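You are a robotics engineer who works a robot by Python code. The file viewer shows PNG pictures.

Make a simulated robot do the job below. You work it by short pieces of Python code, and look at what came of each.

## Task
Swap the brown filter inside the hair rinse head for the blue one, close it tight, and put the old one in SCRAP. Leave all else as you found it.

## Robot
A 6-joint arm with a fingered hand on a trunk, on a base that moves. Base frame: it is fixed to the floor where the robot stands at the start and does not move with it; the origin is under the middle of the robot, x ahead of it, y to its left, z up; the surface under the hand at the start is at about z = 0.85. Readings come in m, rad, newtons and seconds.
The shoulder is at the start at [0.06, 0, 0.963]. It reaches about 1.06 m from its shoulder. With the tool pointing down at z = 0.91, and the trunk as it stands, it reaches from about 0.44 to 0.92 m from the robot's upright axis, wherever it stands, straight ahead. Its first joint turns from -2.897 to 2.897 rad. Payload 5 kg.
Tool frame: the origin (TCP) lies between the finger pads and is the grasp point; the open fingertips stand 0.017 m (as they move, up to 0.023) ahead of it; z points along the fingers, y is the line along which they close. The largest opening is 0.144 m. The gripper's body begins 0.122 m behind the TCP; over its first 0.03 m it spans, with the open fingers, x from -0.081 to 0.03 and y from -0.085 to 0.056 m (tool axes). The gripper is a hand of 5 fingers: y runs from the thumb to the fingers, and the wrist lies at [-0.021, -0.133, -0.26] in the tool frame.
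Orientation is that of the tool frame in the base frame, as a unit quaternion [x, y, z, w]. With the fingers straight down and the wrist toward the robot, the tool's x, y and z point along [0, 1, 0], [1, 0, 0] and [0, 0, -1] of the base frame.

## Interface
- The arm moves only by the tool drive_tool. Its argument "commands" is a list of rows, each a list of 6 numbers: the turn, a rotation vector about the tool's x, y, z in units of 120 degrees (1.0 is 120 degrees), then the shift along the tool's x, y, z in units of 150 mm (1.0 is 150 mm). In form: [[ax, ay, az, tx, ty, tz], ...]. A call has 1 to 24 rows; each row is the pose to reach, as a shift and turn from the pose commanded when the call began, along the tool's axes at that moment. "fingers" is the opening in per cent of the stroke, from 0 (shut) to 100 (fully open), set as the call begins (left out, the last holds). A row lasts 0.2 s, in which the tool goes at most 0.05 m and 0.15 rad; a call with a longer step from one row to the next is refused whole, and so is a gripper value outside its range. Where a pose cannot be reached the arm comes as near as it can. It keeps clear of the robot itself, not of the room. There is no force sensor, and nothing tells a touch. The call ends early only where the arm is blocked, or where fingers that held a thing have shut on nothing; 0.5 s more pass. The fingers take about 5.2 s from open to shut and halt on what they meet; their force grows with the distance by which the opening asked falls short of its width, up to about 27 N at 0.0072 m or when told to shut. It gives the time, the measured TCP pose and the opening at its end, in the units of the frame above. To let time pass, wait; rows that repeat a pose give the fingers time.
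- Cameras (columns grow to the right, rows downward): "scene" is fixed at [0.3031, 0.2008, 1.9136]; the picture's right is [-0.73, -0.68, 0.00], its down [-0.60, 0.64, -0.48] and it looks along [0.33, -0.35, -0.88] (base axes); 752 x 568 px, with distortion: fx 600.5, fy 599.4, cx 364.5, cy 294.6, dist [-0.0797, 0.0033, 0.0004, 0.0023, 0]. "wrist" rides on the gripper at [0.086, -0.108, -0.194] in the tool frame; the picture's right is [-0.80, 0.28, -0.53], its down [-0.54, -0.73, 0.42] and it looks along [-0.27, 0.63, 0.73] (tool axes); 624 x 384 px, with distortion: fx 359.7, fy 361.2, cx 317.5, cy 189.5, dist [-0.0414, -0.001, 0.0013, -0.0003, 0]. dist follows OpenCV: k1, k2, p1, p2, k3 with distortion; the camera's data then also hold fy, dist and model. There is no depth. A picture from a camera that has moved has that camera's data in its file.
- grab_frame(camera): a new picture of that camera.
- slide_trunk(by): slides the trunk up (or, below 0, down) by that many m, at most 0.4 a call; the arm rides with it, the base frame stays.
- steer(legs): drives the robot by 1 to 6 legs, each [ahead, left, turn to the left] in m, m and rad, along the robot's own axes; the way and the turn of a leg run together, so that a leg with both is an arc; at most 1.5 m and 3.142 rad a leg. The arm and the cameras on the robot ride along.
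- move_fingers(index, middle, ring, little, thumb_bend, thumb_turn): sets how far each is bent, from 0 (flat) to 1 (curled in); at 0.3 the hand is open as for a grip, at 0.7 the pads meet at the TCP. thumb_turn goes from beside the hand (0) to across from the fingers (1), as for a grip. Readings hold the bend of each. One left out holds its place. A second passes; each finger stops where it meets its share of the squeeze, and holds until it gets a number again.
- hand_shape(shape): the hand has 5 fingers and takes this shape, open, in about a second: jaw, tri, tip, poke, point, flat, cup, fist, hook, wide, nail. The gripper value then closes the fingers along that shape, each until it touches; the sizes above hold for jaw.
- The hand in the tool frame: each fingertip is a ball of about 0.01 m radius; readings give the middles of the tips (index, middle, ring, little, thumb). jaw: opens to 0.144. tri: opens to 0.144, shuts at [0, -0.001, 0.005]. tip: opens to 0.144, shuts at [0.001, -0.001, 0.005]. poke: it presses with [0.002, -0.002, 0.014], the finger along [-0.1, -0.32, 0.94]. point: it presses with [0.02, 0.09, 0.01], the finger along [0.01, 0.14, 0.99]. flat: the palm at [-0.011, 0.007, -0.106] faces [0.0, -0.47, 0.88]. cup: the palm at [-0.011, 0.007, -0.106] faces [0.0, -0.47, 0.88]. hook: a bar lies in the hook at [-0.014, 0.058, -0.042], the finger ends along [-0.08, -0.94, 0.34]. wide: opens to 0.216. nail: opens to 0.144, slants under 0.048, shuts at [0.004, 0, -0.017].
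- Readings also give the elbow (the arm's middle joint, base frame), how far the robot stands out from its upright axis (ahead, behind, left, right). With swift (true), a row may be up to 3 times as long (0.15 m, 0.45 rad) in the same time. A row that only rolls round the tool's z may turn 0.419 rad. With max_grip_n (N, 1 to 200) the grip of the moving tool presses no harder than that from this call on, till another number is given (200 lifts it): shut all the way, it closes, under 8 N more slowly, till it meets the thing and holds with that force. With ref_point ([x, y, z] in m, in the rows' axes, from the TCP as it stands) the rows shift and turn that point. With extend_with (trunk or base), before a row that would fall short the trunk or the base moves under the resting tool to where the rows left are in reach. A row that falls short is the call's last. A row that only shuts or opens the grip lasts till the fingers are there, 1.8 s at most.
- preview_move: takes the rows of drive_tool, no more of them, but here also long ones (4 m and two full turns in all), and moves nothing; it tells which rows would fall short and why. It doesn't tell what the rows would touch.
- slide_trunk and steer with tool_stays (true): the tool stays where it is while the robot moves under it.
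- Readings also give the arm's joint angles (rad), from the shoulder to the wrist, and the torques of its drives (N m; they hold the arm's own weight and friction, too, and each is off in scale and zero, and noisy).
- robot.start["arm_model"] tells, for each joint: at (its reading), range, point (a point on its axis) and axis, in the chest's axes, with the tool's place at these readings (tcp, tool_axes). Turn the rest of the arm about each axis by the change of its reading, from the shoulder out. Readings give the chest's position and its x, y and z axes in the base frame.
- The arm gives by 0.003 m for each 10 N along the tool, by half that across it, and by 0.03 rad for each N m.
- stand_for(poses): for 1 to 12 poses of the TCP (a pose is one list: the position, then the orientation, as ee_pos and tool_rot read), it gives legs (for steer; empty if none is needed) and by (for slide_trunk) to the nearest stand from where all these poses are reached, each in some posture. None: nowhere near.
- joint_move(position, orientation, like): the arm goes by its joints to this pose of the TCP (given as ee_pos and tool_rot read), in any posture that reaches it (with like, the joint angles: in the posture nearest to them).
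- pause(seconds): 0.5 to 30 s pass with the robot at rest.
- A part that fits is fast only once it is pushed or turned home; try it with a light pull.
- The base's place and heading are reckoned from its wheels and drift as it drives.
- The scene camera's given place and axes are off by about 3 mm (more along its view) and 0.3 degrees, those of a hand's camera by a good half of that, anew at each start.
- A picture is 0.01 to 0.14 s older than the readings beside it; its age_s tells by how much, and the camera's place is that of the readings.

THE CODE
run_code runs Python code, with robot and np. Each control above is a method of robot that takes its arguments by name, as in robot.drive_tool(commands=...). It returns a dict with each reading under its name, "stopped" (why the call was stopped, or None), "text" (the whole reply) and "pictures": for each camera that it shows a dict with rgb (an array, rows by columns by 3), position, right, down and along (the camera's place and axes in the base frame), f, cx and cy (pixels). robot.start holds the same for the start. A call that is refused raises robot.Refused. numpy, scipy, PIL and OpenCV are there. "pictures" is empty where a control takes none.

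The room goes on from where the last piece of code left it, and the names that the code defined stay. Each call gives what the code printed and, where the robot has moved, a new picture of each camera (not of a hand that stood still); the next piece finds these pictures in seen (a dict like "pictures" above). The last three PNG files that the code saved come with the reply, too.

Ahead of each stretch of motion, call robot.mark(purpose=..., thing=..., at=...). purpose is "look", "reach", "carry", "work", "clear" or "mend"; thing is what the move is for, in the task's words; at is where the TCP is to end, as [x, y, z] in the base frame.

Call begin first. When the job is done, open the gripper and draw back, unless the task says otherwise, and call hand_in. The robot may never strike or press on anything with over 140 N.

Request:
begin()

```text
The code runs in /workdir/runs/start0.
clock: 0.0
ee_pos: [0.4904, -0.1228, 1.1602]
tool_rot: [0.707, 0.707, 0.0, 0.0]
finger_gap: 0.1438
shape: jaw
bend: [0.3, 0.3, 0.3, 0.3, 0.3, 0.97]
fingertips: [[0.0101, 0.0808, 0.0054], [-0.0162, 0.0821, 0.0065], [-0.0394, 0.0834, 0.0002], [-0.0606, 0.08, -0.0255], [0.0, -0.0834, 0.0026]]
joint angles: [0.452, -0.302, 0.0, 1.696, -0.101, 1.379, -0.878]
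joint torques: [0.15, -16.26, -0.29, -23.26, 0.86, -1.97, 0.02]
elbow: [-0.0001, 0.0317, 1.3117]
trunk travel left (down, up): [-0.372, 0.218]
robot x, y, heading: [0.0011, -0.0034, 0.0]
stands out: [0.597, 0.319, 0.319, 0.319]
chest position: [0.0002, 0.001, 0.9626]
chest axes: [[1.0, 0.0, -0.0003], [0.0, 1.0, -0.0002], [0.0003, 0.0002, 1.0]]
at 0 s; pictures: scene, wrist
```

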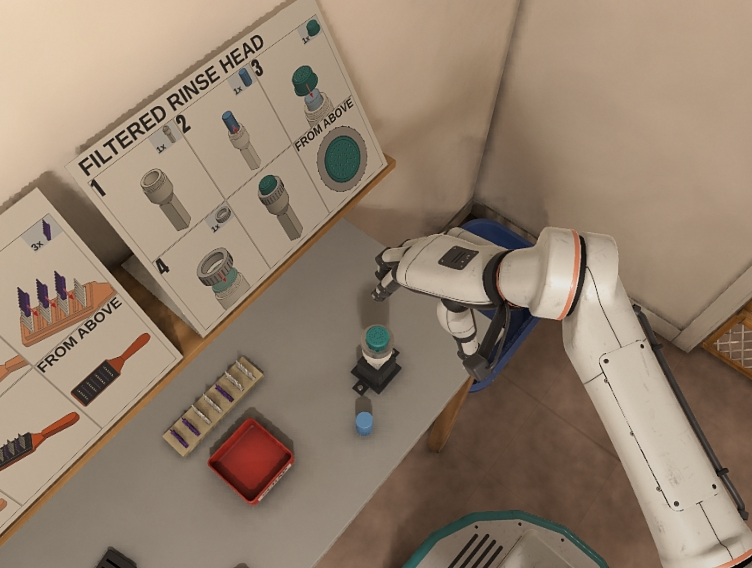

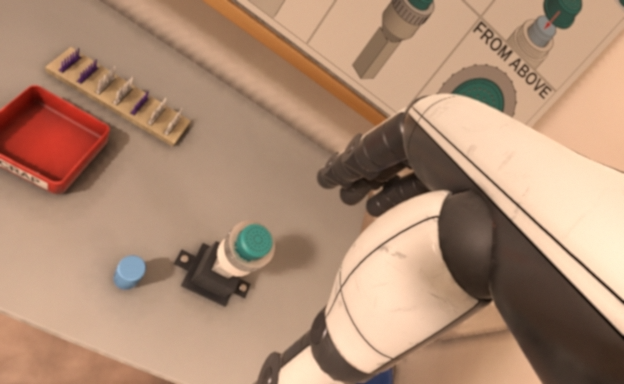

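```python
from PIL import Image
import cv2
S=robot.start
print({k:v for k,v in S.items() if k not in('pictures','text')})
for c,p in S['pictures'].items():
    print(c,{k:v for k,v in p.items() if k!='rgb'})
def crop(img,box,s,name):
    im=Image.fromarray(np.asarray(img).astype(np.uint8)).crop(box)
    im=im.resize((im.width*s,im.height*s),Image.BICUBIC); im.save(name)
sc=S['pictures']['scene']['rgb']; wr=S['pictures']['wrist']['rgb']
crop(sc,(60,0,410,340),4,'a.png')
crop(sc,(320,300,440,450),8,'b.png')
crop(wr,(90,190,310,330),6,'c.png')
```

```text
{'stopped': None, 'clock': 0.0, 'ee_pos': [0.4904, -0.1228, 1.1602], 'tool_rot': [0.707, 0.707, 0.0, 0.0], 'finger_gap': 0.1438, 'shape': 'jaw', 'bend': [0.3, 0.3, 0.3, 0.3, 0.3, 0.97], 'fingertips': [[0.0101, 0.0808, 0.0054], [-0.0162, 0.0821, 0.0065], [-0.0394, 0.0834, 0.0002], [-0.0606, 0.08, -0.0255], [0.0, -0.0834, 0.0026]], 'joint angles': [0.452, -0.302, 0.0, 1.696, -0.101, 1.379, -0.878], 'joint torques': [0.15, -16.26, -0.29, -23.26, 0.86, -1.97, 0.02], 'elbow': [-0.0001, 0.0317, 1.3117], 'trunk travel left (down, up)': [-0.372, 0.218], 'robot x, y, heading': [0.0011, -0.0034, 0.0], 'stands out': [0.597, 0.319, 0.319, 0.319], 'chest position': [0.0002, 0.001, 0.9626], 'chest axes': [[1.0, 0.0, -0.0003], [0.0, 1.0, -0.0002], [0.0003, 0.0002, 1.0]], 'arm_model': {'at': [0.45152, -0.30264, 0.0, 1.69698, -0.10175, 1.37916, -0.8772], 'range': [[-2.86234, 2.86234], [-1.46608, 2.05949], [0.0, 0.0], [0.03491, 2.56563], [-2.86234, 2.86234], [-2.86234, 2.86234], [-3.00197, 3.00197]], 'point': [[0.0598, -0.0001, -0.1714], [0.0597, -0.0002, 0.0003], [0.0312, 0.0136, 0.1016], [-0.0016, 0.0295, 0.3496], [0.1085, -0.0239, 0.4112], [0.3556, -0.1438, 0.4602], [0.3977, -0.1438, 0.4043]], 'axis': [[0.0003, 0.0002, -1.0], [0.4364, 0.8998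, 0.0003], [0.0, 0.0, 0.0], [0.4364, 0.8998, 0.0003], [0.8857, -0.4296, 0.1758], [0.8329, 0.5535, 0.0016], [0.6021, 0.0, -0.7984]], 'slides': [False, False, False, False, False, False, False], 'tcp': [0.489, -0.1225, 0.2001], 'tool_axes': [[0.0001, 1.0, 0.0001], [1.0, -0.0001, 0.0003], [0.0003, 0.0001, -1.0]]}}
scene {'position': array([0.3031, 0.2008, 1.9136]), 'right': array([-0.7335, -0.6797,  0.    ]), 'down': array([-0.5965,  0.6437, -0.4793]), 'along': array([ 0.3258, -0.3516, -0.8776]), 'f': 600.5, 'cx': 364.5, 'cy': 294.6, 'fy': 599.4, 'dist': array([-0.0797,  0.0033,  0.0004,  0.0023,  0.    ]), 'model': 'radial', 'age_s': 0.032}
wrist {'position': array([ 0.3823, -0.0358,  1.3563]), 'right': array([ 0.2832, -0.7963,  0.5344]), 'down': array([-0.7266, -0.5419, -0.4223]), 'along': array([ 0.6259, -0.2687, -0.7321]), 'f': 359.7, 'cx': 317.5, 'cy': 189.5, 'fy': 361.2, 'dist': array([-0.0414, -0.001 ,  0.0013, -0.0003,  0.    ]), 'model': 'radial', 'age_s': 0.037}
at 0 s; pictures: a.png, b.png, c.png
```

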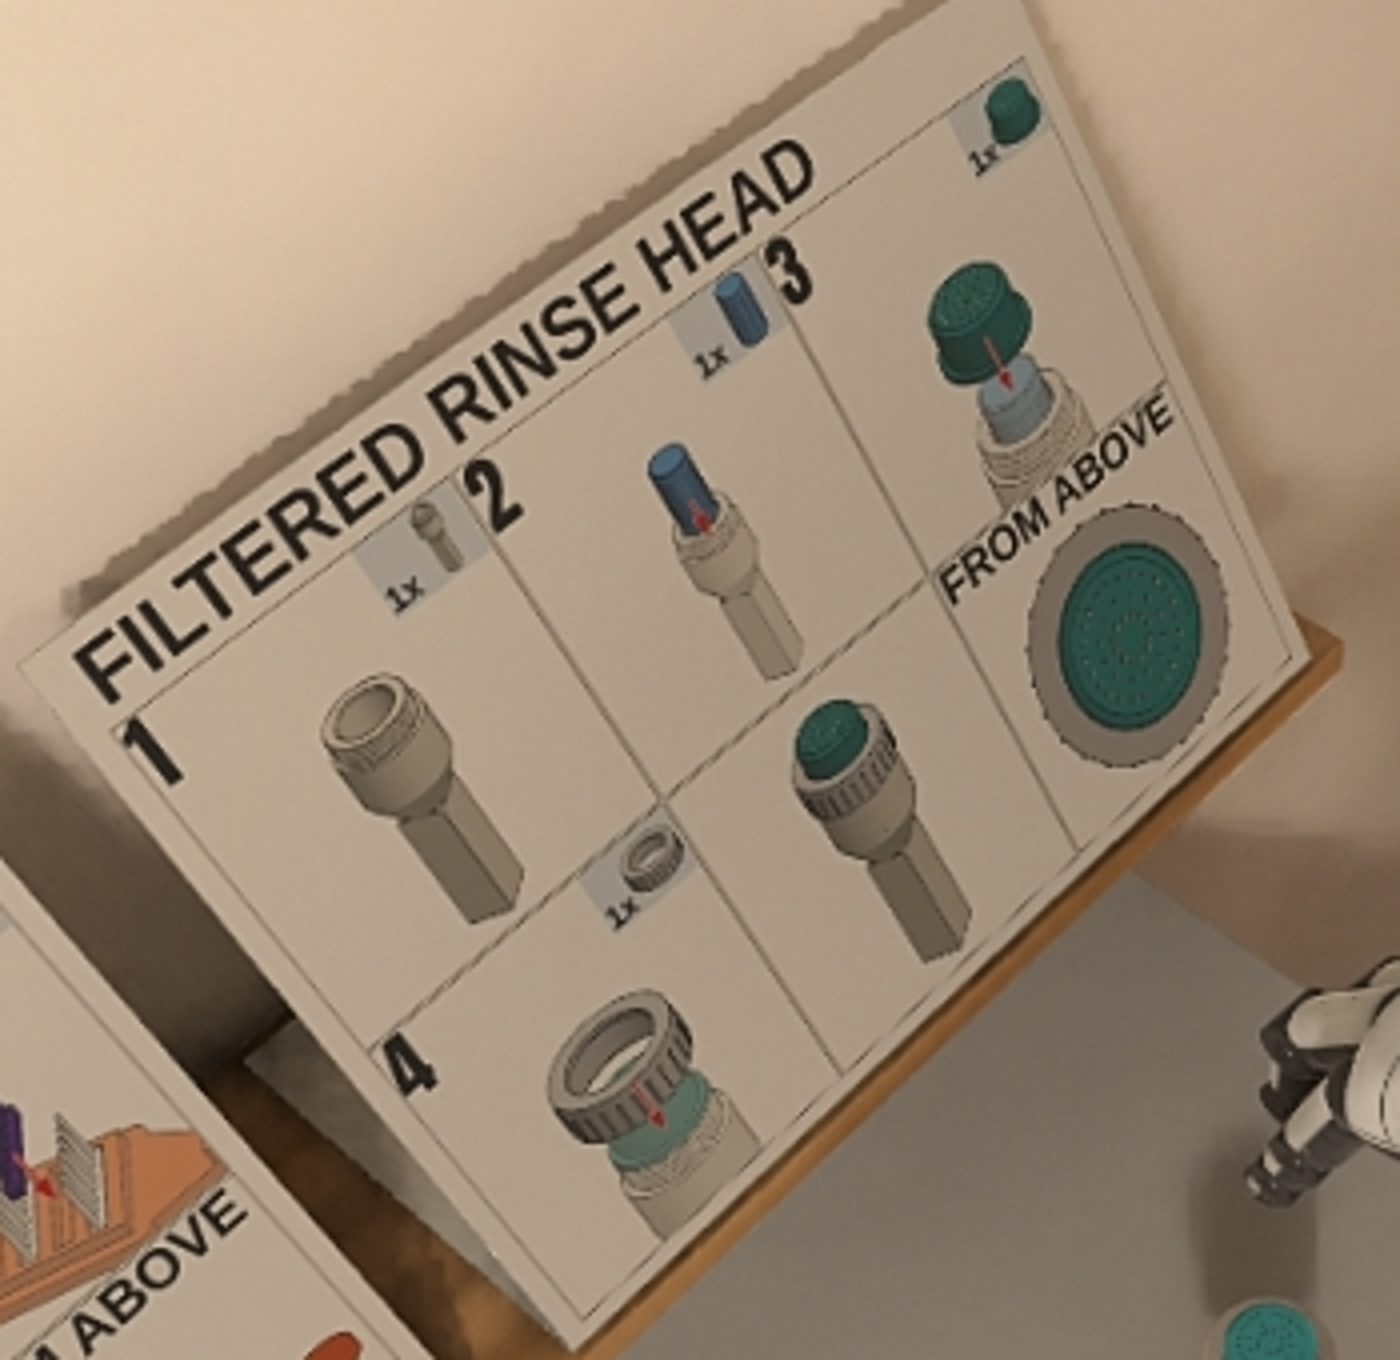

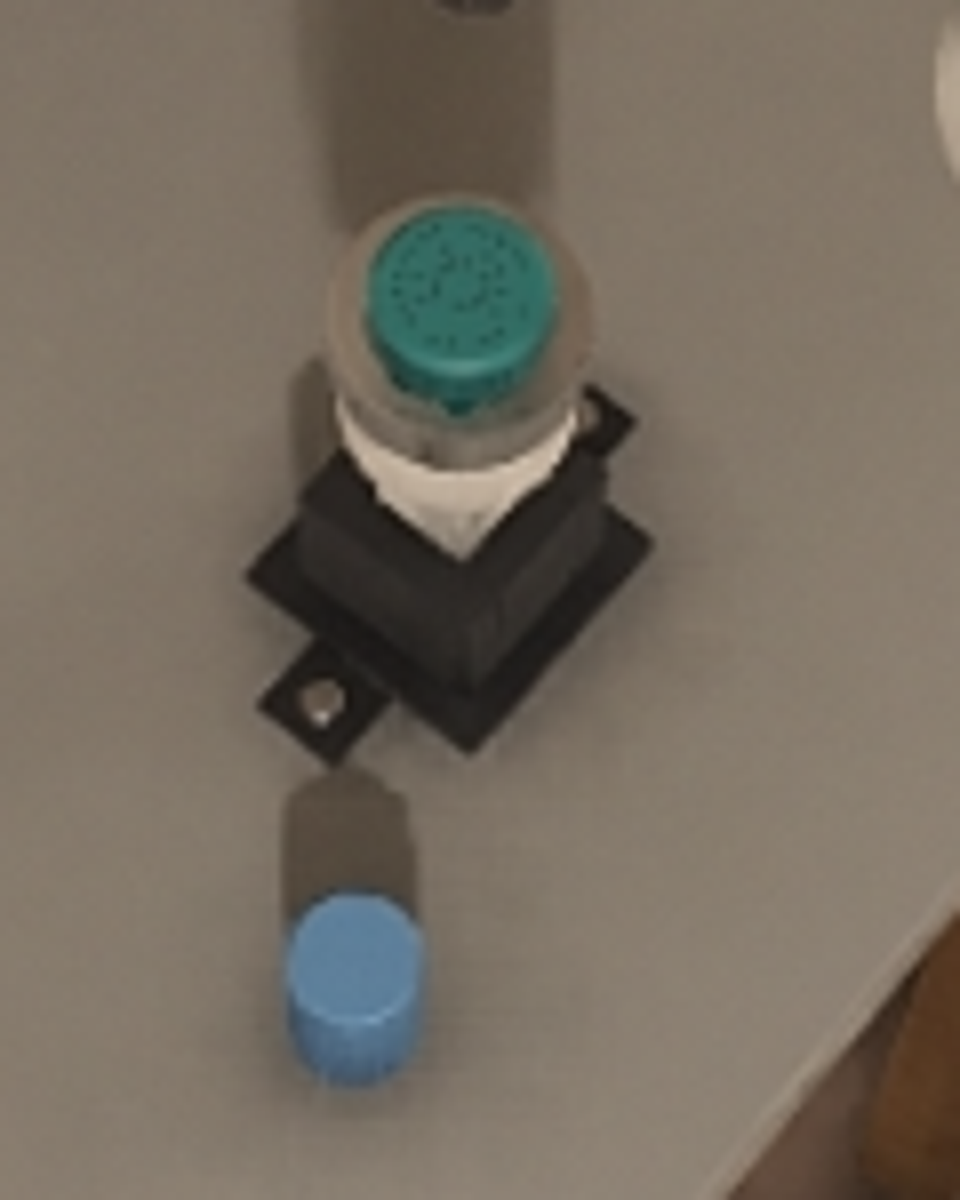

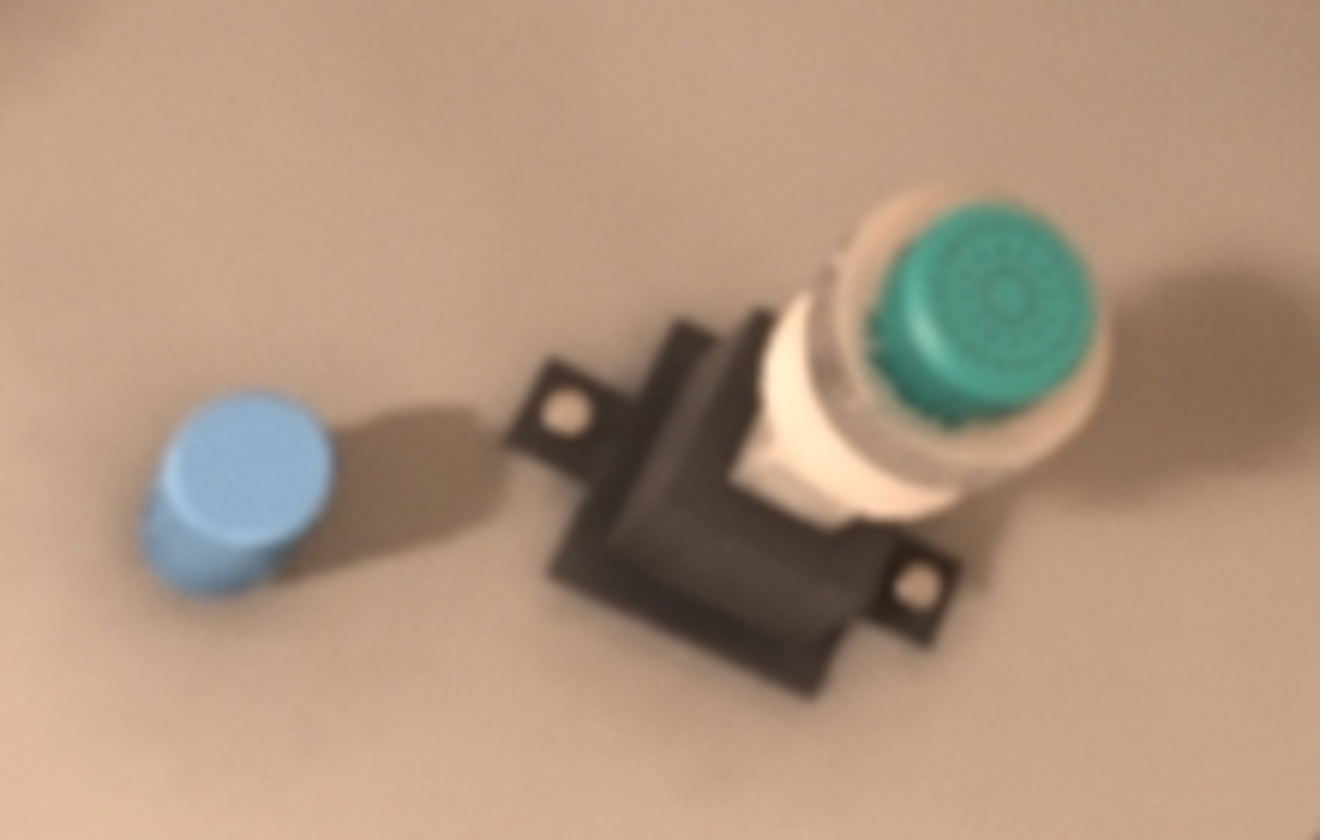

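```python
from scipy.spatial.transform import Rotation as R
from scipy.optimize import least_squares
def Kof(p): return np.array([[p['f'],0,p['cx']],[0,p.get('fy',p['f']),p['cy']],[0,0,1]])
def ray(p,uv):
    x=cv2.undistortPoints(np.array([[uv]],float),Kof(p),np.array(p['dist'],float))[0,0]
    d=x[0]*np.array(p['right'])+x[1]*np.array(p['down'])+np.array(p['along'])
    return np.array(p['position']),d/np.linalg.norm(d)
def proj(p,P):
    P=np.atleast_2d(np.array(P,float))-np.array(p['position'])
    Q=np.stack([P@np.array(p['right']),P@np.array(p['down']),P@np.array(p['along'])],1)
    return cv2.projectPoints(Q,np.zeros(3),np.zeros(3),Kof(p),np.array(p['dist'],float))[0][:,0]
def onz(p,uv,z):
    o,d=ray(p,uv); return o+d*(z-o[2])/d[2]
def tri(obs):
    A=np.zeros((3,3));b=np.zeros(3);rs=[]
    for p,uv in obs:
        o,d=ray(p,uv);M=np.eye(3)-np.outer(d,d);A+=M;b+=M@o;rs.append((o,M))
    X=np.linalg.solve(A,b)
    return X,[round(float(np.linalg.norm(M@(X-o))),4) for o,M in rs]
np.set_printoptions(precision=4,suppress=True)
ps=S['pictures']['scene'];pw=S['pictures']['wrist']
def sb(x,y): return (320+x/8-.5,300+y/8-.5)
def wb(x,y): return (90+x/6-.5,190+y/6-.5)
for n,a,b in [('captop',(462,285),(1006,296)),('bluetop',(356,958),(250,468)),('screwL',(322,700),(567,412)),('screwR',(583,412),(917,586)),('basecorner',(471,755),(548,574)),('basecorner2',(245,575),(680,315)),('basecorner3',(655,543),(815,701)),('tab',(257,707),(552,356)),('tab2',(333,768),(502,440))]:
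    print(n,tri([(ps,sb(*a)),(pw,wb(*b))]))
# average several frames for lower noise
def avg(cam,n=6):
    fr=[robot.grab_frame(camera=cam)['pictures'][cam] for i in range(n)]
    p=dict(fr[-1]);p['rgb']=np.mean([f['rgb'].astype(float) for f in fr],0);return p
ps0=avg('scene');pw0=avg('wrist')
crop(ps0['rgb'],(140,300,460,568),4,'a.png')
crop(ps0['rgb'],(190,50,380,320),6,'b.png')
crop(pw0['rgb'],(0,0,624,384),2,'c.png')
```

```text
captop (array([ 0.5703, -0.1182,  1.0118]), [0.0006, 0.0006])
bluetop (array([ 0.5122, -0.0231,  0.9043]), [0.0005, 0.0005])
screwL (array([ 0.5681, -0.0721,  0.8619]), [0.0004, 0.0004])
screwR (array([ 0.567 , -0.1605,  0.8782]), [0.0008, 0.0008])
basecorner (array([ 0.5352, -0.0868,  0.8581]), [0.0008, 0.0008])
basecorner2 (array([ 0.6032, -0.0833,  0.859 ]), [0.0004, 0.0004])
basecorner3 (array([ 0.5368, -0.1527,  0.8642]), [0.0002, 0.0002])
tab (array([ 0.5803, -0.0629,  0.8545]), [0.0009, 0.0009])
tab2 (array([ 0.5565, -0.0631,  0.8576]), [0.0008, 0.0008])
at 0 s; pictures: a.png, b.png, c.png
```

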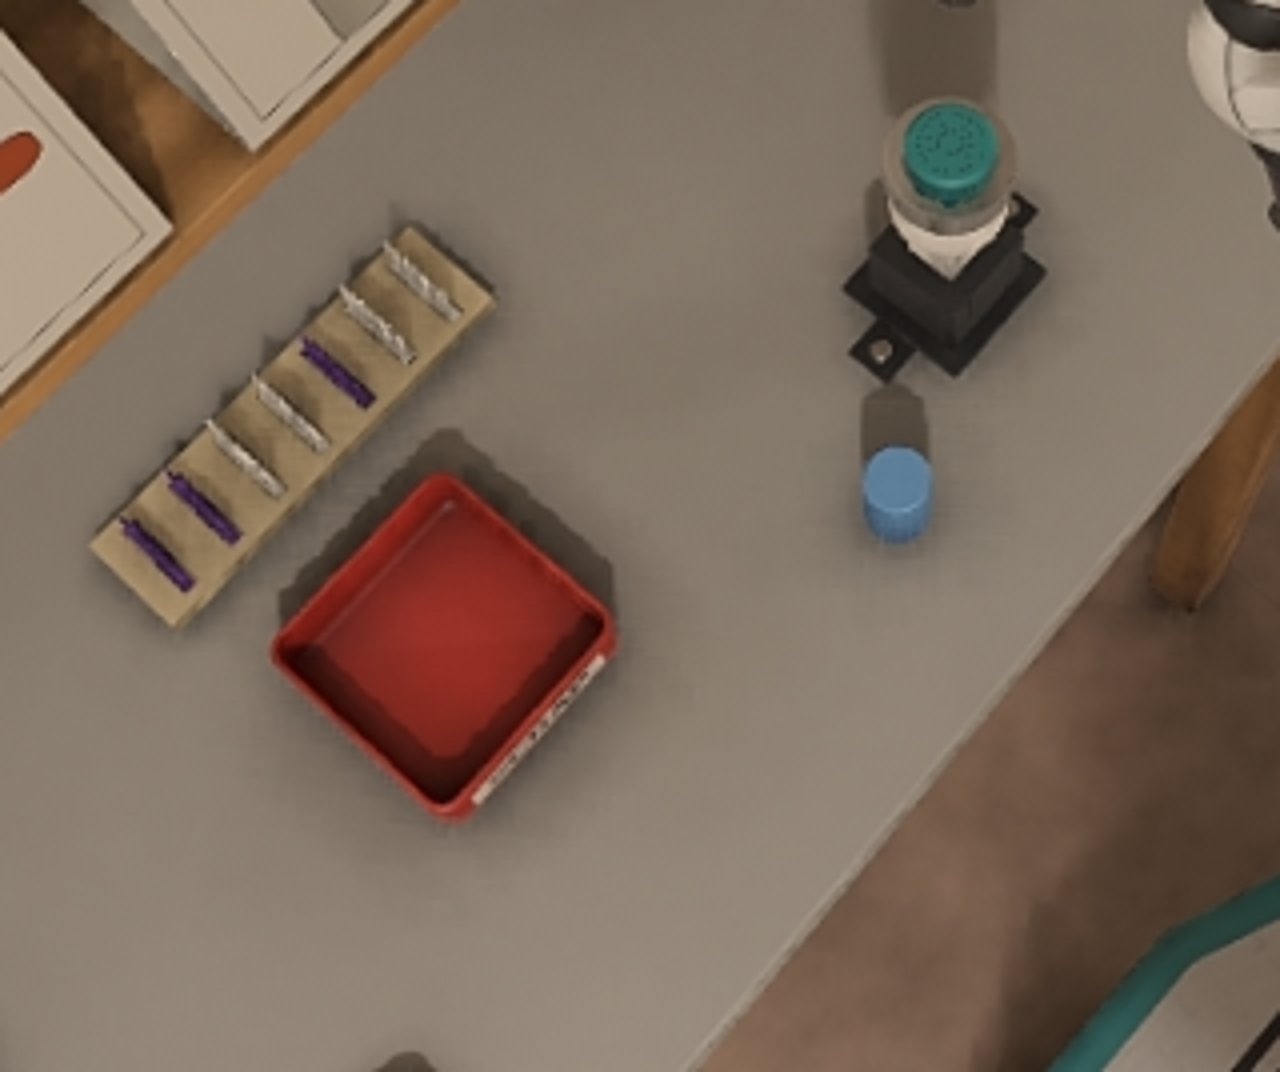

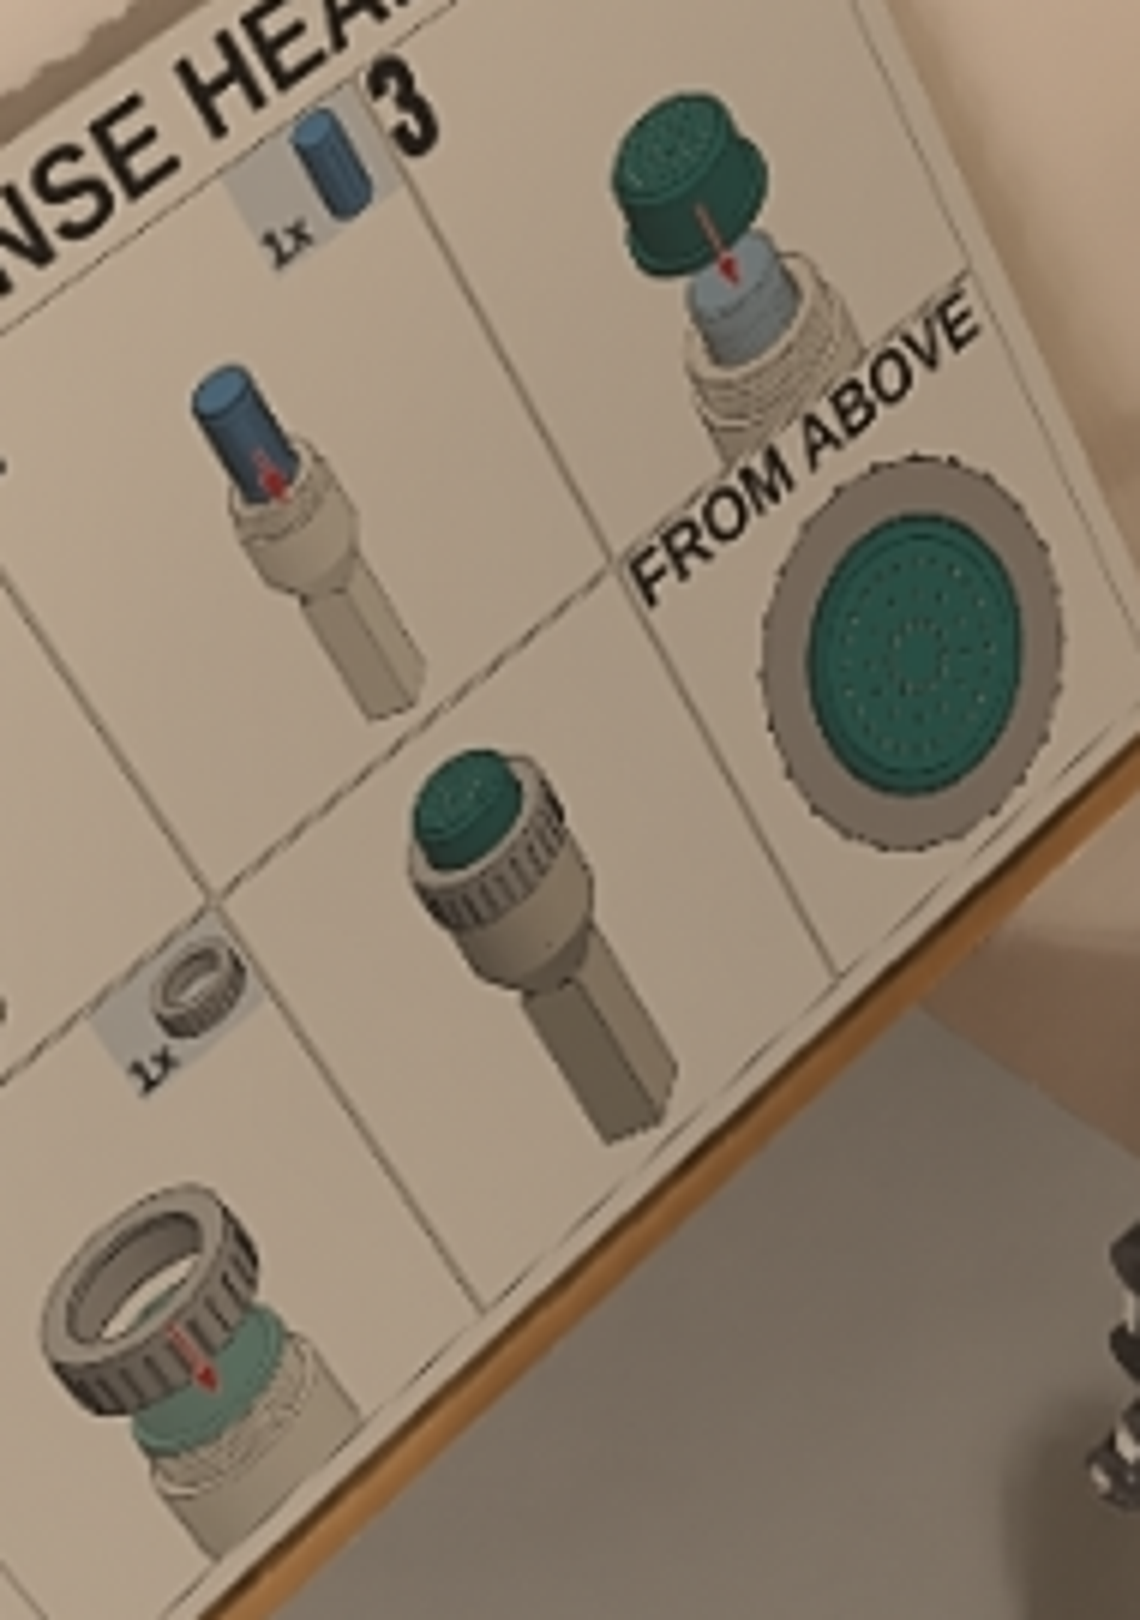

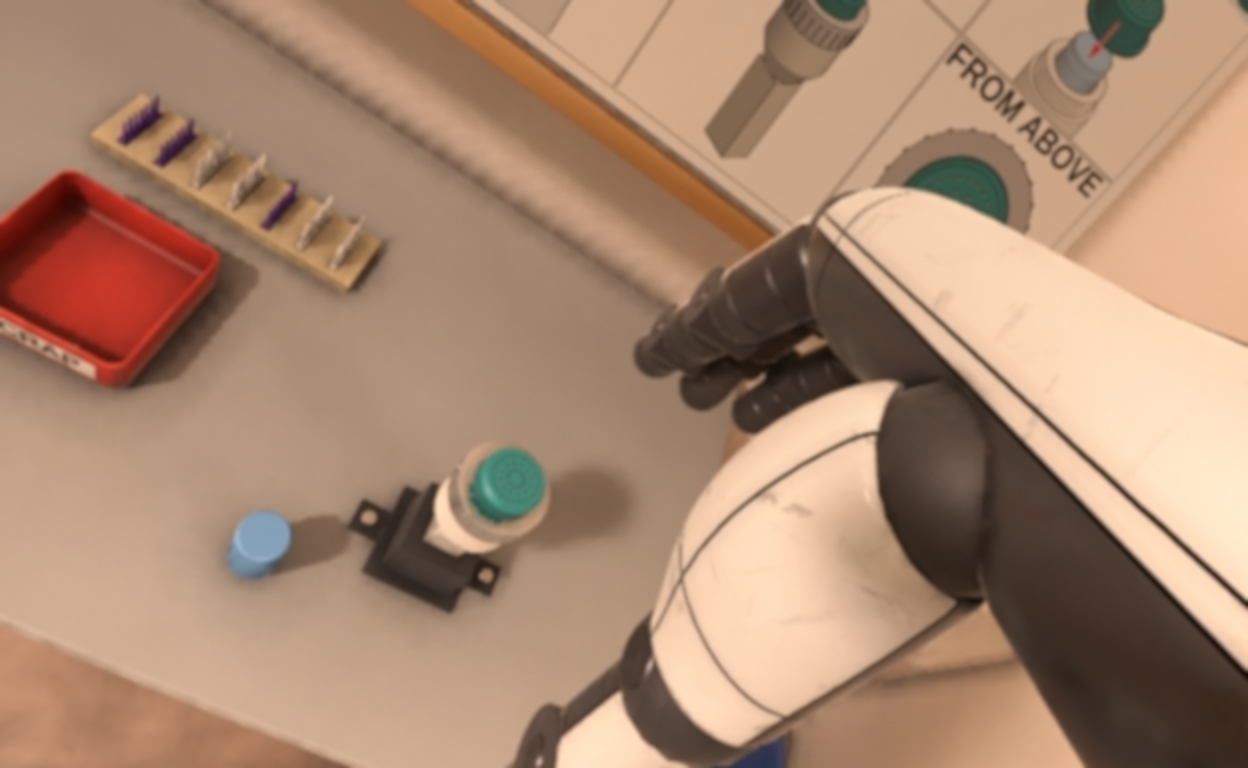

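```python
AM=S['arm_model']
def fk(q,chest=np.array([0.0002,0.001,0.9626]),allp=False):
    Rm=np.eye(3);t=np.zeros(3);pts=[];axs=[]
    for i in range(7):
        a=np.array(AM['axis'][i]);p=np.array(AM['point'][i])
        pts.append(Rm@p+t+chest);axs.append(Rm@a)
        Ri=R.from_rotvec(a*(q[i]-AM['at'][i])).as_matrix()
        t=t+Rm@(p-Ri@p);Rm=Rm@Ri
    P=Rm@np.array(AM['tcp'])+t+chest;Q=Rm@np.array(AM['tool_axes']).T
    return (P,Q,pts,axs) if allp else (P,Q)
R0=np.array([[0,1,0],[1,0,0],[0,0,-1.]])
def Ry(deg): return R.from_euler('z',deg,degrees=True).as_matrix()@R0
idx=[0,1,3,4,5,6]
def ik(P,Q,q0):
    def f(x):
        q=np.zeros(7);q[idx]=x;p,r=fk(q)
        return np.r_[p-P,0.3*R.from_matrix(r@Q.T).as_rotvec()]
    s=least_squares(f,np.array(q0)[idx]);q=np.zeros(7);q[idx]=s.x;return q,np.linalg.norm(s.fun)
for sg in(-1,1):
    q=np.array(S['joint angles'])
    for y in range(0,181,15):
        q,e=ik(np.array([0.57,-0.118,0.99]),Ry(sg*y),q);print(sg*y,q.round(2),round(e,4),fk(q,allp=True)[2][5].round(3))
print('table corner',onz(ps,(345,217),.85),onz(ps,(472,378),.85),onz(ps,(313,567),.85))
print('room corner',onz(ps,(472,215),0))
print('board',tri([(ps,(342.5,159)),(pw,(478,100))]),tri([(ps,(293,239.5)),(pw,(362,78))]), tri([(ps,(311,96.5)),(pw,(546,28))]))
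print('bin',tri([(ps,(140+440/4-.5,300+472/4-.5)),(pw,(109.5,128))]),tri([(ps,(140+272/4-.5,300+652/4-.5)),(pw,(34,85))]))
for uv in [(440,472),(272,652),(452,815),(615,622)]: print(onz(ps,(140+uv[0]/4-.5,300+uv[1]/4-.5),.89))
```

```text
0 [ 0.36 -0.12  0.    1.96  0.1   0.84 -0.75] 0.0 [ 0.437 -0.139  1.25 ]
-15 [ 0.27 -0.16  0.    1.99 -0.19  0.77 -0.22] 0.0 [ 0.436 -0.104  1.25 ]
-30 [ 0.18 -0.16  0.    1.99 -0.53  0.83  0.3 ] 0.0 [ 0.444 -0.07   1.25 ]
-45 [ 0.1  -0.12  0.    1.95 -0.8   1.    0.68] 0.0 [ 0.461 -0.039  1.25 ]
-60 [ 0.03 -0.06  0.    1.89 -0.97  1.21  0.94] 0.0 [ 0.485 -0.013  1.25 ]
-75 [-0.01  0.03  0.    1.8  -1.09  1.44  1.11] 0.0 [0.515 0.005 1.25 ]
-90 [-0.03  0.12  0.    1.69 -1.16  1.68  1.23] 0.0 [0.549 0.015 1.25 ]
-105 [-0.03  0.22  0.    1.57 -1.23  1.91  1.32] 0.0 [0.584 0.016 1.25 ]
-120 [-0.01  0.32  0.    1.44 -1.29  2.14  1.37] 0.0 [0.618 0.008 1.25 ]
-135 [ 0.02  0.41  0.    1.3  -1.37  2.39  1.4 ] 0.0 [ 0.649 -0.009  1.25 ]
-150 [ 0.05  0.5   0.    1.18 -1.49  2.67  1.38] 0.0 [ 0.675 -0.033  1.25 ]
-165 [ 0.1   0.57  0.    1.08 -1.82  3.14  1.15] 0.0017 [ 0.691 -0.063  1.25 ]
-180 [ 0.15  0.57  0.    1.08 -1.68  3.14  1.39] 0.0145 [ 0.688 -0.094  1.248]
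0 [ 0.36 -0.12  0.    1.96  0.1   0.84 -0.75] 0.0 [ 0.437 -0.139  1.25 ]
15 [ 0.42 -0.06  0.    1.89  0.26  1.   -1.21] 0.0 [ 0.447 -0.173  1.25 ]
30 [ 0.47  0.02  0.    1.8   0.3   1.2  -1.58] 0.0 [ 0.465 -0.203  1.25 ]
45 [ 0.49  0.12  0.    1.7   0.26  1.42 -1.89] 0.0 [ 0.491 -0.227  1.25 ]
60 [ 0.49  0.22  0.    1.57  0.16  1.65 -2.17] 0.0 [ 0.522 -0.244  1.25 ]
75 [ 0.47  0.31  0.    1.44  0.03  1.88 -2.45] 0.0 [ 0.556 -0.252  1.25 ]
90 [ 0.44  0.41  0.    1.31 -0.14  2.11 -2.74] 0.0 [ 0.591 -0.251  1.25 ]
105 [ 0.4   0.5   0.    1.18 -0.37  2.36 -3.07] 0.0 [ 0.625 -0.241  1.25 ]
120 [ 0.36  0.57  0.    1.07 -0.67  2.64 -3.48] 0.0 [ 0.655 -0.223  1.25 ]
135 [ 0.31  0.62  0.    0.99 -1.25  3.14 -4.15] 0.0009 [ 0.678 -0.197  1.25 ]
150 [ 0.26  0.6   0.    1.04 -1.38  3.14 -4.4 ] 0.0141 [ 0.682 -0.162  1.248]
165 [ 0.2   0.58  0.    1.07 -1.53  3.14 -4.64] 0.0187 [ 0.685 -0.127  1.248]
180 [ 0.15  0.57  0.    1.08 -1.68  3.14 -4.89] 0.0145 [ 0.688 -0.094  1.248]
table corner [ 0.8601 -0.3378  0.85  ] [ 0.428  -0.2313  0.85  ] [0.4137 0.2064 0.85  ]
room corner [ 0.9466 -1.1146 -0.    ]
board (array([ 0.7543, -0.2335,  1.2039]), [0.002, 0.002]) (array([ 0.7397, -0.1114,  1.1389]), [0.0052, 0.0052]) (array([ 0.8216, -0.2425,  1.2843]), [0.0002, 0.0002])
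bin (array([0.668 , 0.1079, 0.8805]), [0.0008, 0.0008]) (array([0.6616, 0.212 , 0.881 ]), [0.0008, 0.0008])
[0.6639 0.1091 0.89  ]
[0.6577 0.2122 0.89  ]
[0.5518 0.2049 0.89  ]
[0.5602 0.1024 0.89  ]
at 0 s; pictures: none, as the robot has not moved
```

```python
print(tri([(ps,(291.2,144.2)),(pw,(478.5,14.5))]),tri([(ps,(270.2,267.8)),(pw,(307,43))]))
def circ(c,r,z,n=72):
    a=np.linspace(0,2*np.pi,n+1);return np.stack([c[0]+r*np.cos(a),c[1]+r*np.sin(a),np.full_like(a,z)],1)
def view(p,P,half,s,circles=(),pts=(),gain=1.0):
    c=proj(p,P)[0];x0=int(round(c[0]))-half;y0=int(round(c[1]))-half
    im=Image.fromarray(np.clip(np.asarray(p['rgb'])*gain,0,255).astype(np.uint8)).crop((x0,y0,x0+2*half,y0+2*half)).resize((2*half*s,2*half*s),Image.BICUBIC)
    a=np.array(im)
    for C in circles:
        uv=(proj(p,C)-[x0,y0]+.5)*s-.5
        for u in uv: cv2.circle(a,(int(round(u[0])),int(round(u[1]))),1,(255,255,0),-1)
    for Q in pts:
        u=(proj(p,Q)[0]-[x0,y0]+.5)*s-.5;cv2.drawMarker(a,(int(u[0]),int(u[1])),(255,0,0),cv2.MARKER_CROSS,10,1)
    print('crop origin',x0,y0,'scale',s)
    return a
def save(name,*ims):
    h=max(i.shape[0] for i in ims)
    Image.fromarray(np.hstack([np.pad(i,((0,h-i.shape[0]),(0,0),(0,0))) for i in ims])).save(name)
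for z in(.85,.854,.858):
    print(z,'scene base centre',(onz(ps,sb(245,575),z)+onz(ps,sb(655,543),z))/2,'wrist',(onz(pw,wb(680,315),z)+onz(pw,wb(815,701),z))/2,(onz(pw,wb(567,412),z)+onz(pw,wb(917,586),z))/2)
H=np.array([0.5700,-0.1182])
cs=[circ(H,.019,1.011),circ(H,.028,.994),circ(H,.028,.976)]
save('a.png',view(ps0,[*H,.98],32,12,cs,gain=1.4),view(pw0,[*H,.98],48,8,cs))
save('b.png',view(ps0,[*H,.98],32,12,gain=1.4),view(pw0,[*H,.98],48,8))
```

```text
(array([ 0.798 , -0.1733,  1.253 ]), [0.0017, 0.0017]) (array([ 0.7252, -0.0452,  1.1411]), [0.0006, 0.0006])
0.85 scene base centre [ 0.5726 -0.1214  0.85  ] wrist [ 0.5745 -0.1204  0.85  ] [ 0.5751 -0.1202  0.85  ]
0.854 scene base centre [ 0.5716 -0.1202  0.854 ] wrist [ 0.573  -0.1197  0.854 ] [ 0.5736 -0.1195  0.854 ]
0.858 scene base centre [ 0.5706 -0.119   0.858 ] wrist [ 0.5715 -0.119   0.858 ] [ 0.5721 -0.1188  0.858 ]
crop origin 345 311 scale 12
crop origin 198 200 scale 8
crop origin 345 311 scale 12
crop origin 198 200 scale 8
at 0 s; pictures: a.png, b.png
```

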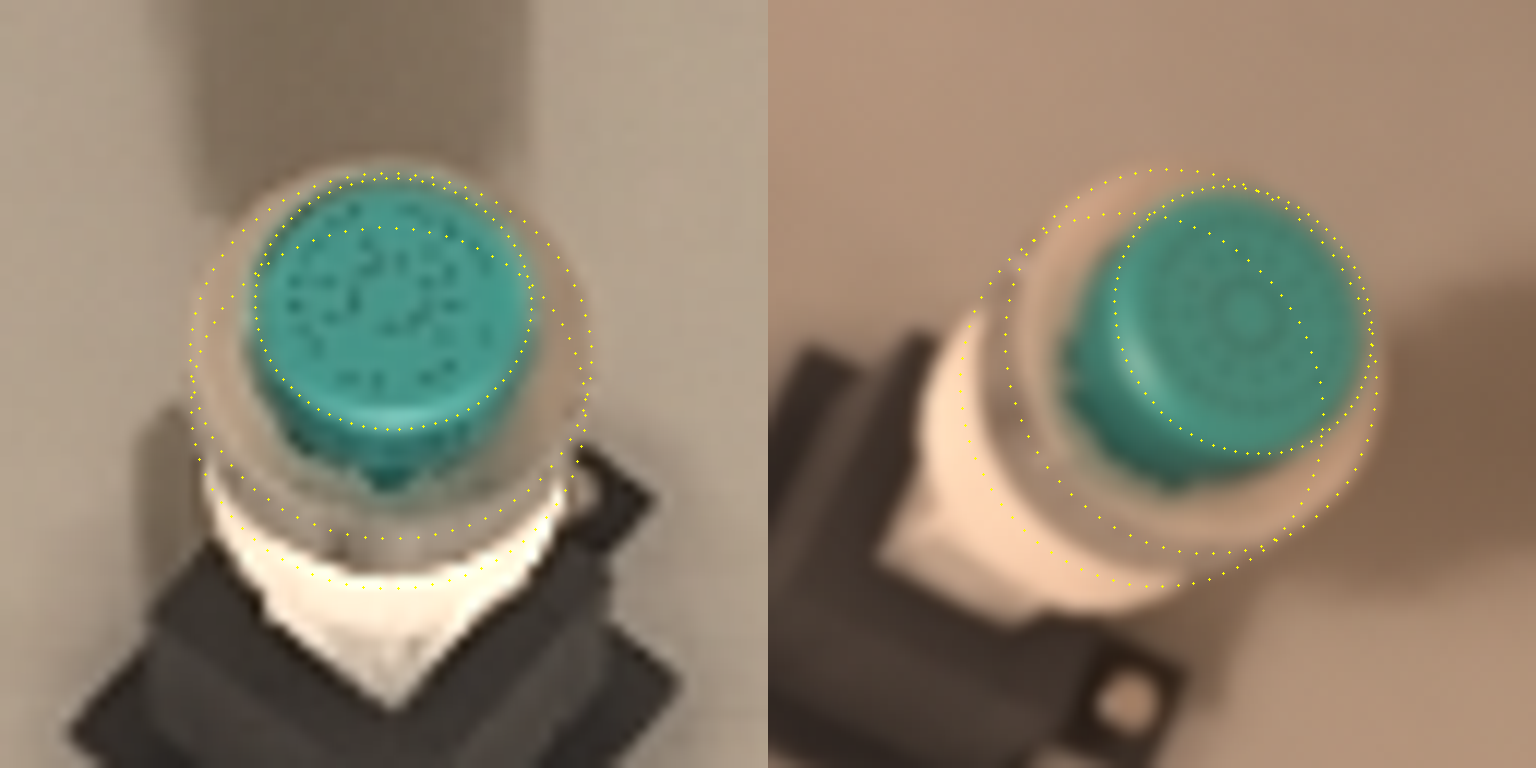

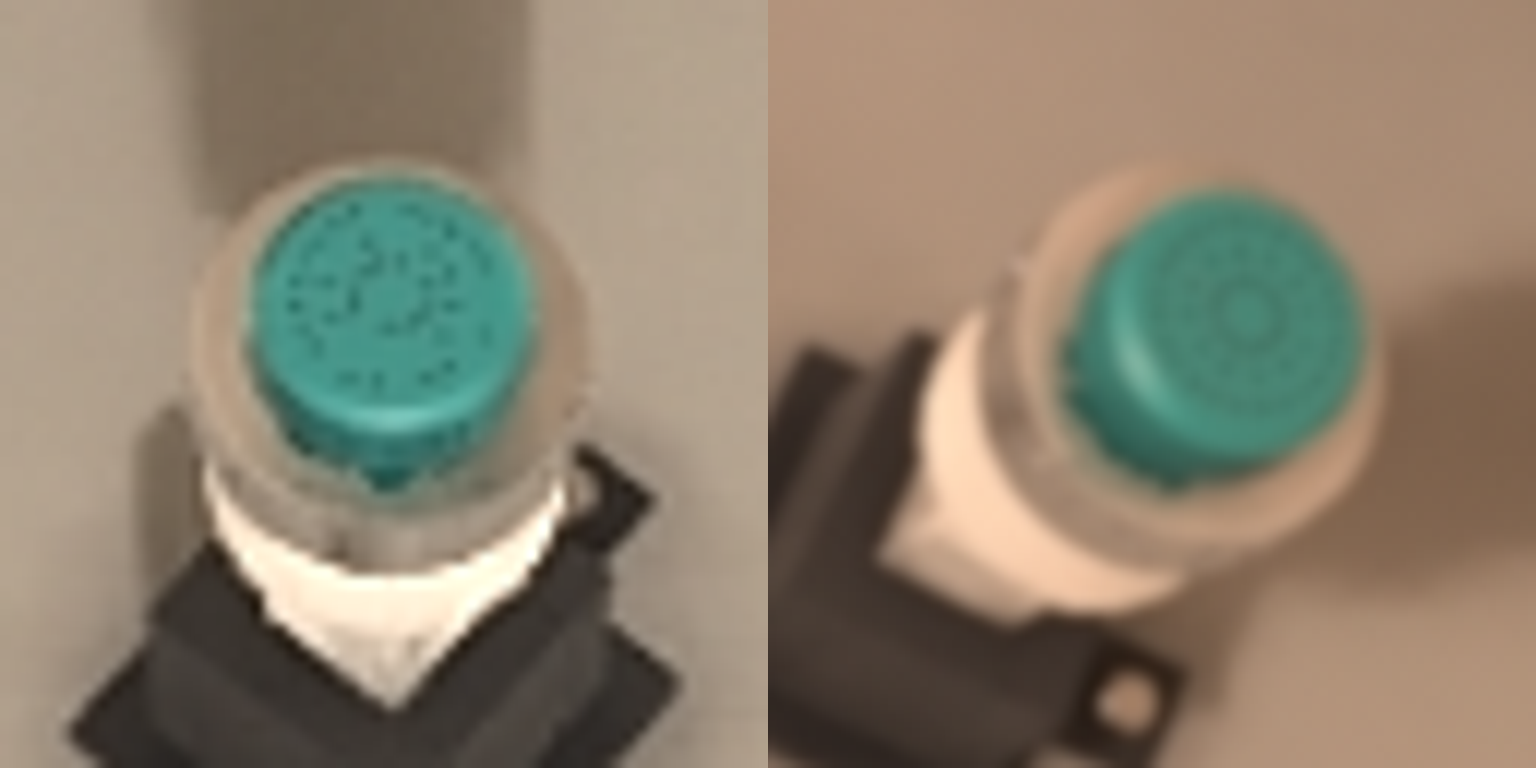

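```python
def plane(p,a,b):
    o,d1=ray(p,a);_,d2=ray(p,b);n=np.cross(d1,d2);n/=np.linalg.norm(n);return n,n@o
def line2(pa,pb,ys=(-0.3,-0.1,0.1)):
    for y in ys: print(np.linalg.solve(np.array([pa[0],pb[0],[0,1,0]]),[pa[1],pb[1],y]))
line2(plane(ps,(140+0/4,300+440/4),(140+460/4,300)),plane(pw,(204,0),(372,124)))
crop(ps0['rgb'],(130,130,430,420),4,'a.png')
crop(pw0['rgb'],(80,0,440,200),4,'b.png')
```

```text
[ 0.7311 -0.3     1.1101]
[ 0.7209 -0.1     1.1121]
[0.7107 0.1    1.1142]
at 0 s; pictures: a.png, b.png
```

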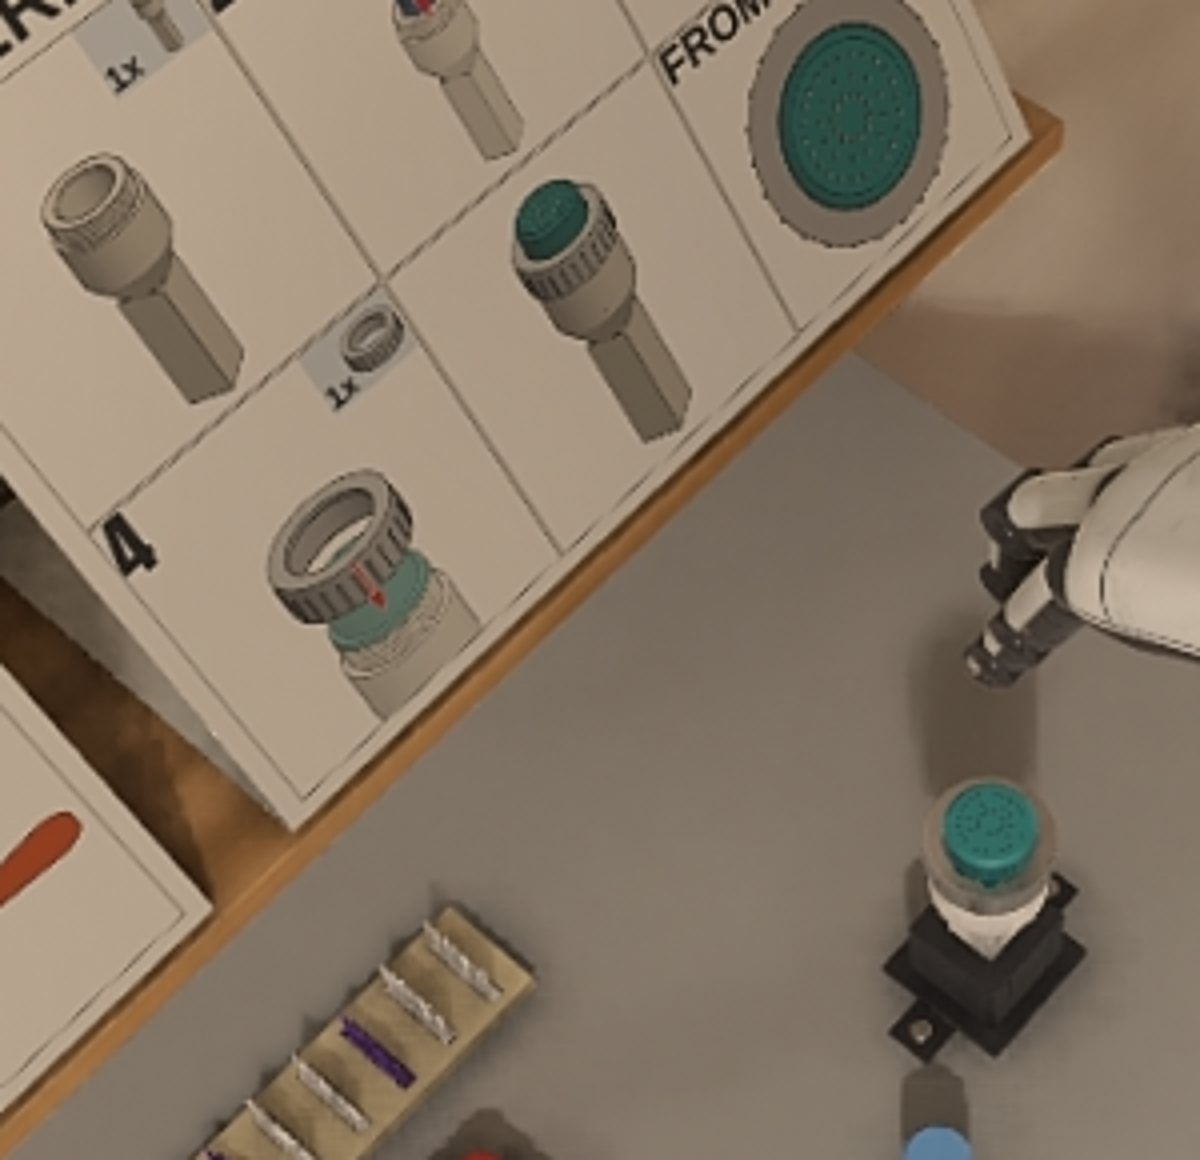

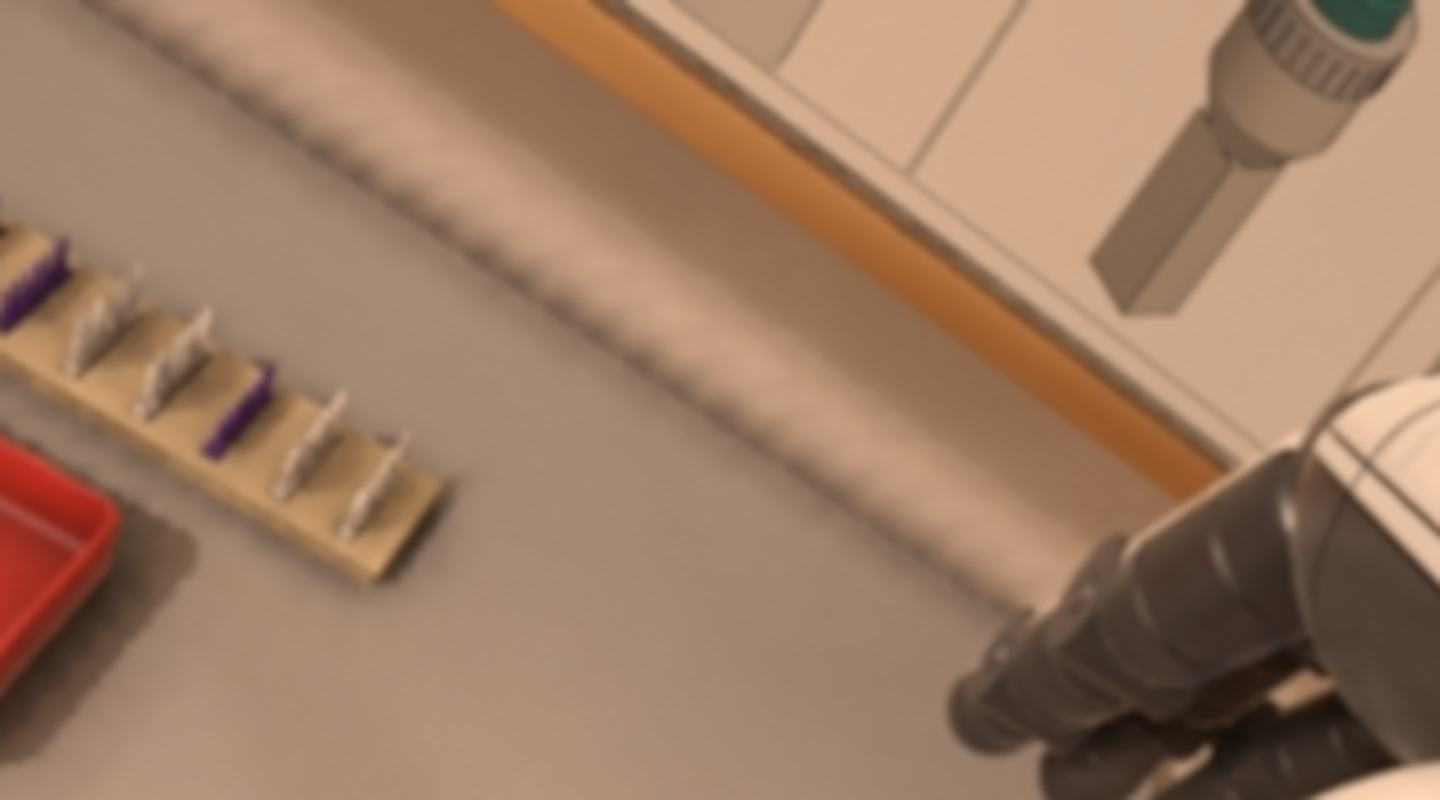

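```python
cur={'p':np.array(S['ee_pos']),'yaw':0.0}
LOG=[]
def rows_for(path):
    Q=Ry(cur['yaw'])
    return [[0,0,float(-(y-cur['yaw'])/120)]+[float(v) for v in Q.T@(np.array(p)-cur['p'])/0.15] for p,y in path]
def yaw_of(r):
    M=R.from_quat(r['tool_rot']).as_matrix()@R0.T
    return R.from_matrix(M).as_euler('zyx',degrees=True)
def rep(r):
    print('t',r['clock'],'stop',r['stopped'],'pos',r['ee_pos'],'cmd',cur['p'],cur['yaw'],'yaw/tilt',yaw_of(r).round(2),'gap',r['finger_gap'])
    print('  tips',r['fingertips'],'bend',r['bend']);print('  tq',r['joint torques'],'q',r['joint angles'])
def run(path,quiet=False,**kw):
    r=robot.drive_tool(commands=rows_for(path),**kw)
    cur['p']=np.array(path[-1][0],float);cur['yaw']=float(path[-1][1]);LOG.append(r)
    if not quiet: rep(r)
    if r['stopped']: print(r['text'])
    return r
def seg(p0,y0,p1,y1,dp=0.04,dy=8.0,n=None):
    p0=np.array(p0,float);p1=np.array(p1,float)
    n=n or max(1,int(np.ceil(np.linalg.norm(p1-p0)/dp-1e-9)),int(np.ceil(abs(y1-y0)/dy-1e-9)))
    return [(p0+(p1-p0)*k/n,y0+(y1-y0)*k/n) for k in range(1,n+1)]
def to(p,y=None,**k): return seg(cur['p'],cur['yaw'],p,cur['yaw'] if y is None else y,**k)
robot.mark(purpose='reach',thing='ring of the rinse head',at=[0.57,-0.118,0.992])
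r=robot.hand_shape(shape='tri');rep(r)
path=to([0.570,-0.118,1.05],-88)
print(robot.preview_move(commands=rows_for(path))['text'])
r=run(path,fingers=58)
print(r['text'])
```

```text
t 0.9 stop None pos [0.4903, -0.1228, 1.1604] cmd [ 0.4904 -0.1228  1.1602] 0.0 yaw/tilt [ 0.  0. -0.] gap 0.1424
  tips [[0.0124, 0.0809, 0.005], [-0.0125, 0.0829, 0.0059], [-0.036, -0.0104, -0.0754], [-0.0522, -0.0126, -0.079], [0.0, -0.0834, 0.0026]] bend [0.31, 0.3, 0.94, 0.92, 0.31, 0.97]
  tq [-0.08, -15.63, -0.83, -23.16, 0.87, -1.9, -0.03] q [0.452, -0.304, 0.0, 1.696, -0.103, 1.379, -0.876]
every row is in reach
fingertips at the last pose, as now bent (base frame): [[0.584, -0.198, 1.047], [0.559, -0.2, 1.046], [0.533, -0.109, 1.127], [0.516, -0.106, 1.132], [0.566, -0.035, 1.049]]
t 3.6 stop None pos [0.5686, -0.1176, 1.0516] cmd [ 0.57  -0.118  1.05 ] -88.0 yaw/tilt [-87.94  -0.24  -0.34] gap 0.084
  tips [[0.0123, 0.0513, 0.0053], [-0.0128, 0.0521, 0.006], [-0.035, -0.0108, -0.0793], [-0.0521, -0.0106, -0.0886], [-0.0003, -0.053, 0.0045]] bend [0.47, 0.47, 0.95, 0.96, 0.47, 0.99]
  tq [-0.31, -26.84, -0.28, -20.69, -1.42, -1.61, 0.05] q [-0.033, 0.087, 0.0, 1.578, -1.215, 1.799, 1.066]
clock: 3.6
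ee_pos: [0.5686, -0.1176, 1.0516]
tool_rot: [1.0, 0.018, 0.002, 0.003]
finger_gap: 0.084
shape: tri
bend: [0.47, 0.47, 0.95, 0.96, 0.47, 0.99]
fingertips: [[0.0123, 0.0513, 0.0053], [-0.0128, 0.0521, 0.006], [-0.035, -0.0108, -0.0793], [-0.0521, -0.0106, -0.0886], [-0.0003, -0.053, 0.0045]]
joint angles: [-0.033, 0.087, 0.0, 1.578, -1.215, 1.799, 1.066]
joint torques: [-0.31, -26.84, -0.28, -20.69, -1.42, -1.61, 0.05]
elbow: [0.1286, 0.002, 1.3103]
joints allow a turn about the tool's z of: [0.873, -3.142]
trunk travel left (down, up): [-0.372, 0.218]
robot x, y, heading: [0.0011, -0.0034, 0.0]
stands out: [0.669, 0.319, 0.319, 0.319]
chest position: [0.0006, 0.0011, 0.9626]
chest axes: [[1.0, 0.0, -0.0008], [0.0, 1.0, -0.0003], [0.0008, 0.0003, 1.0]]
at 4 s; pictures: scene, wrist
```

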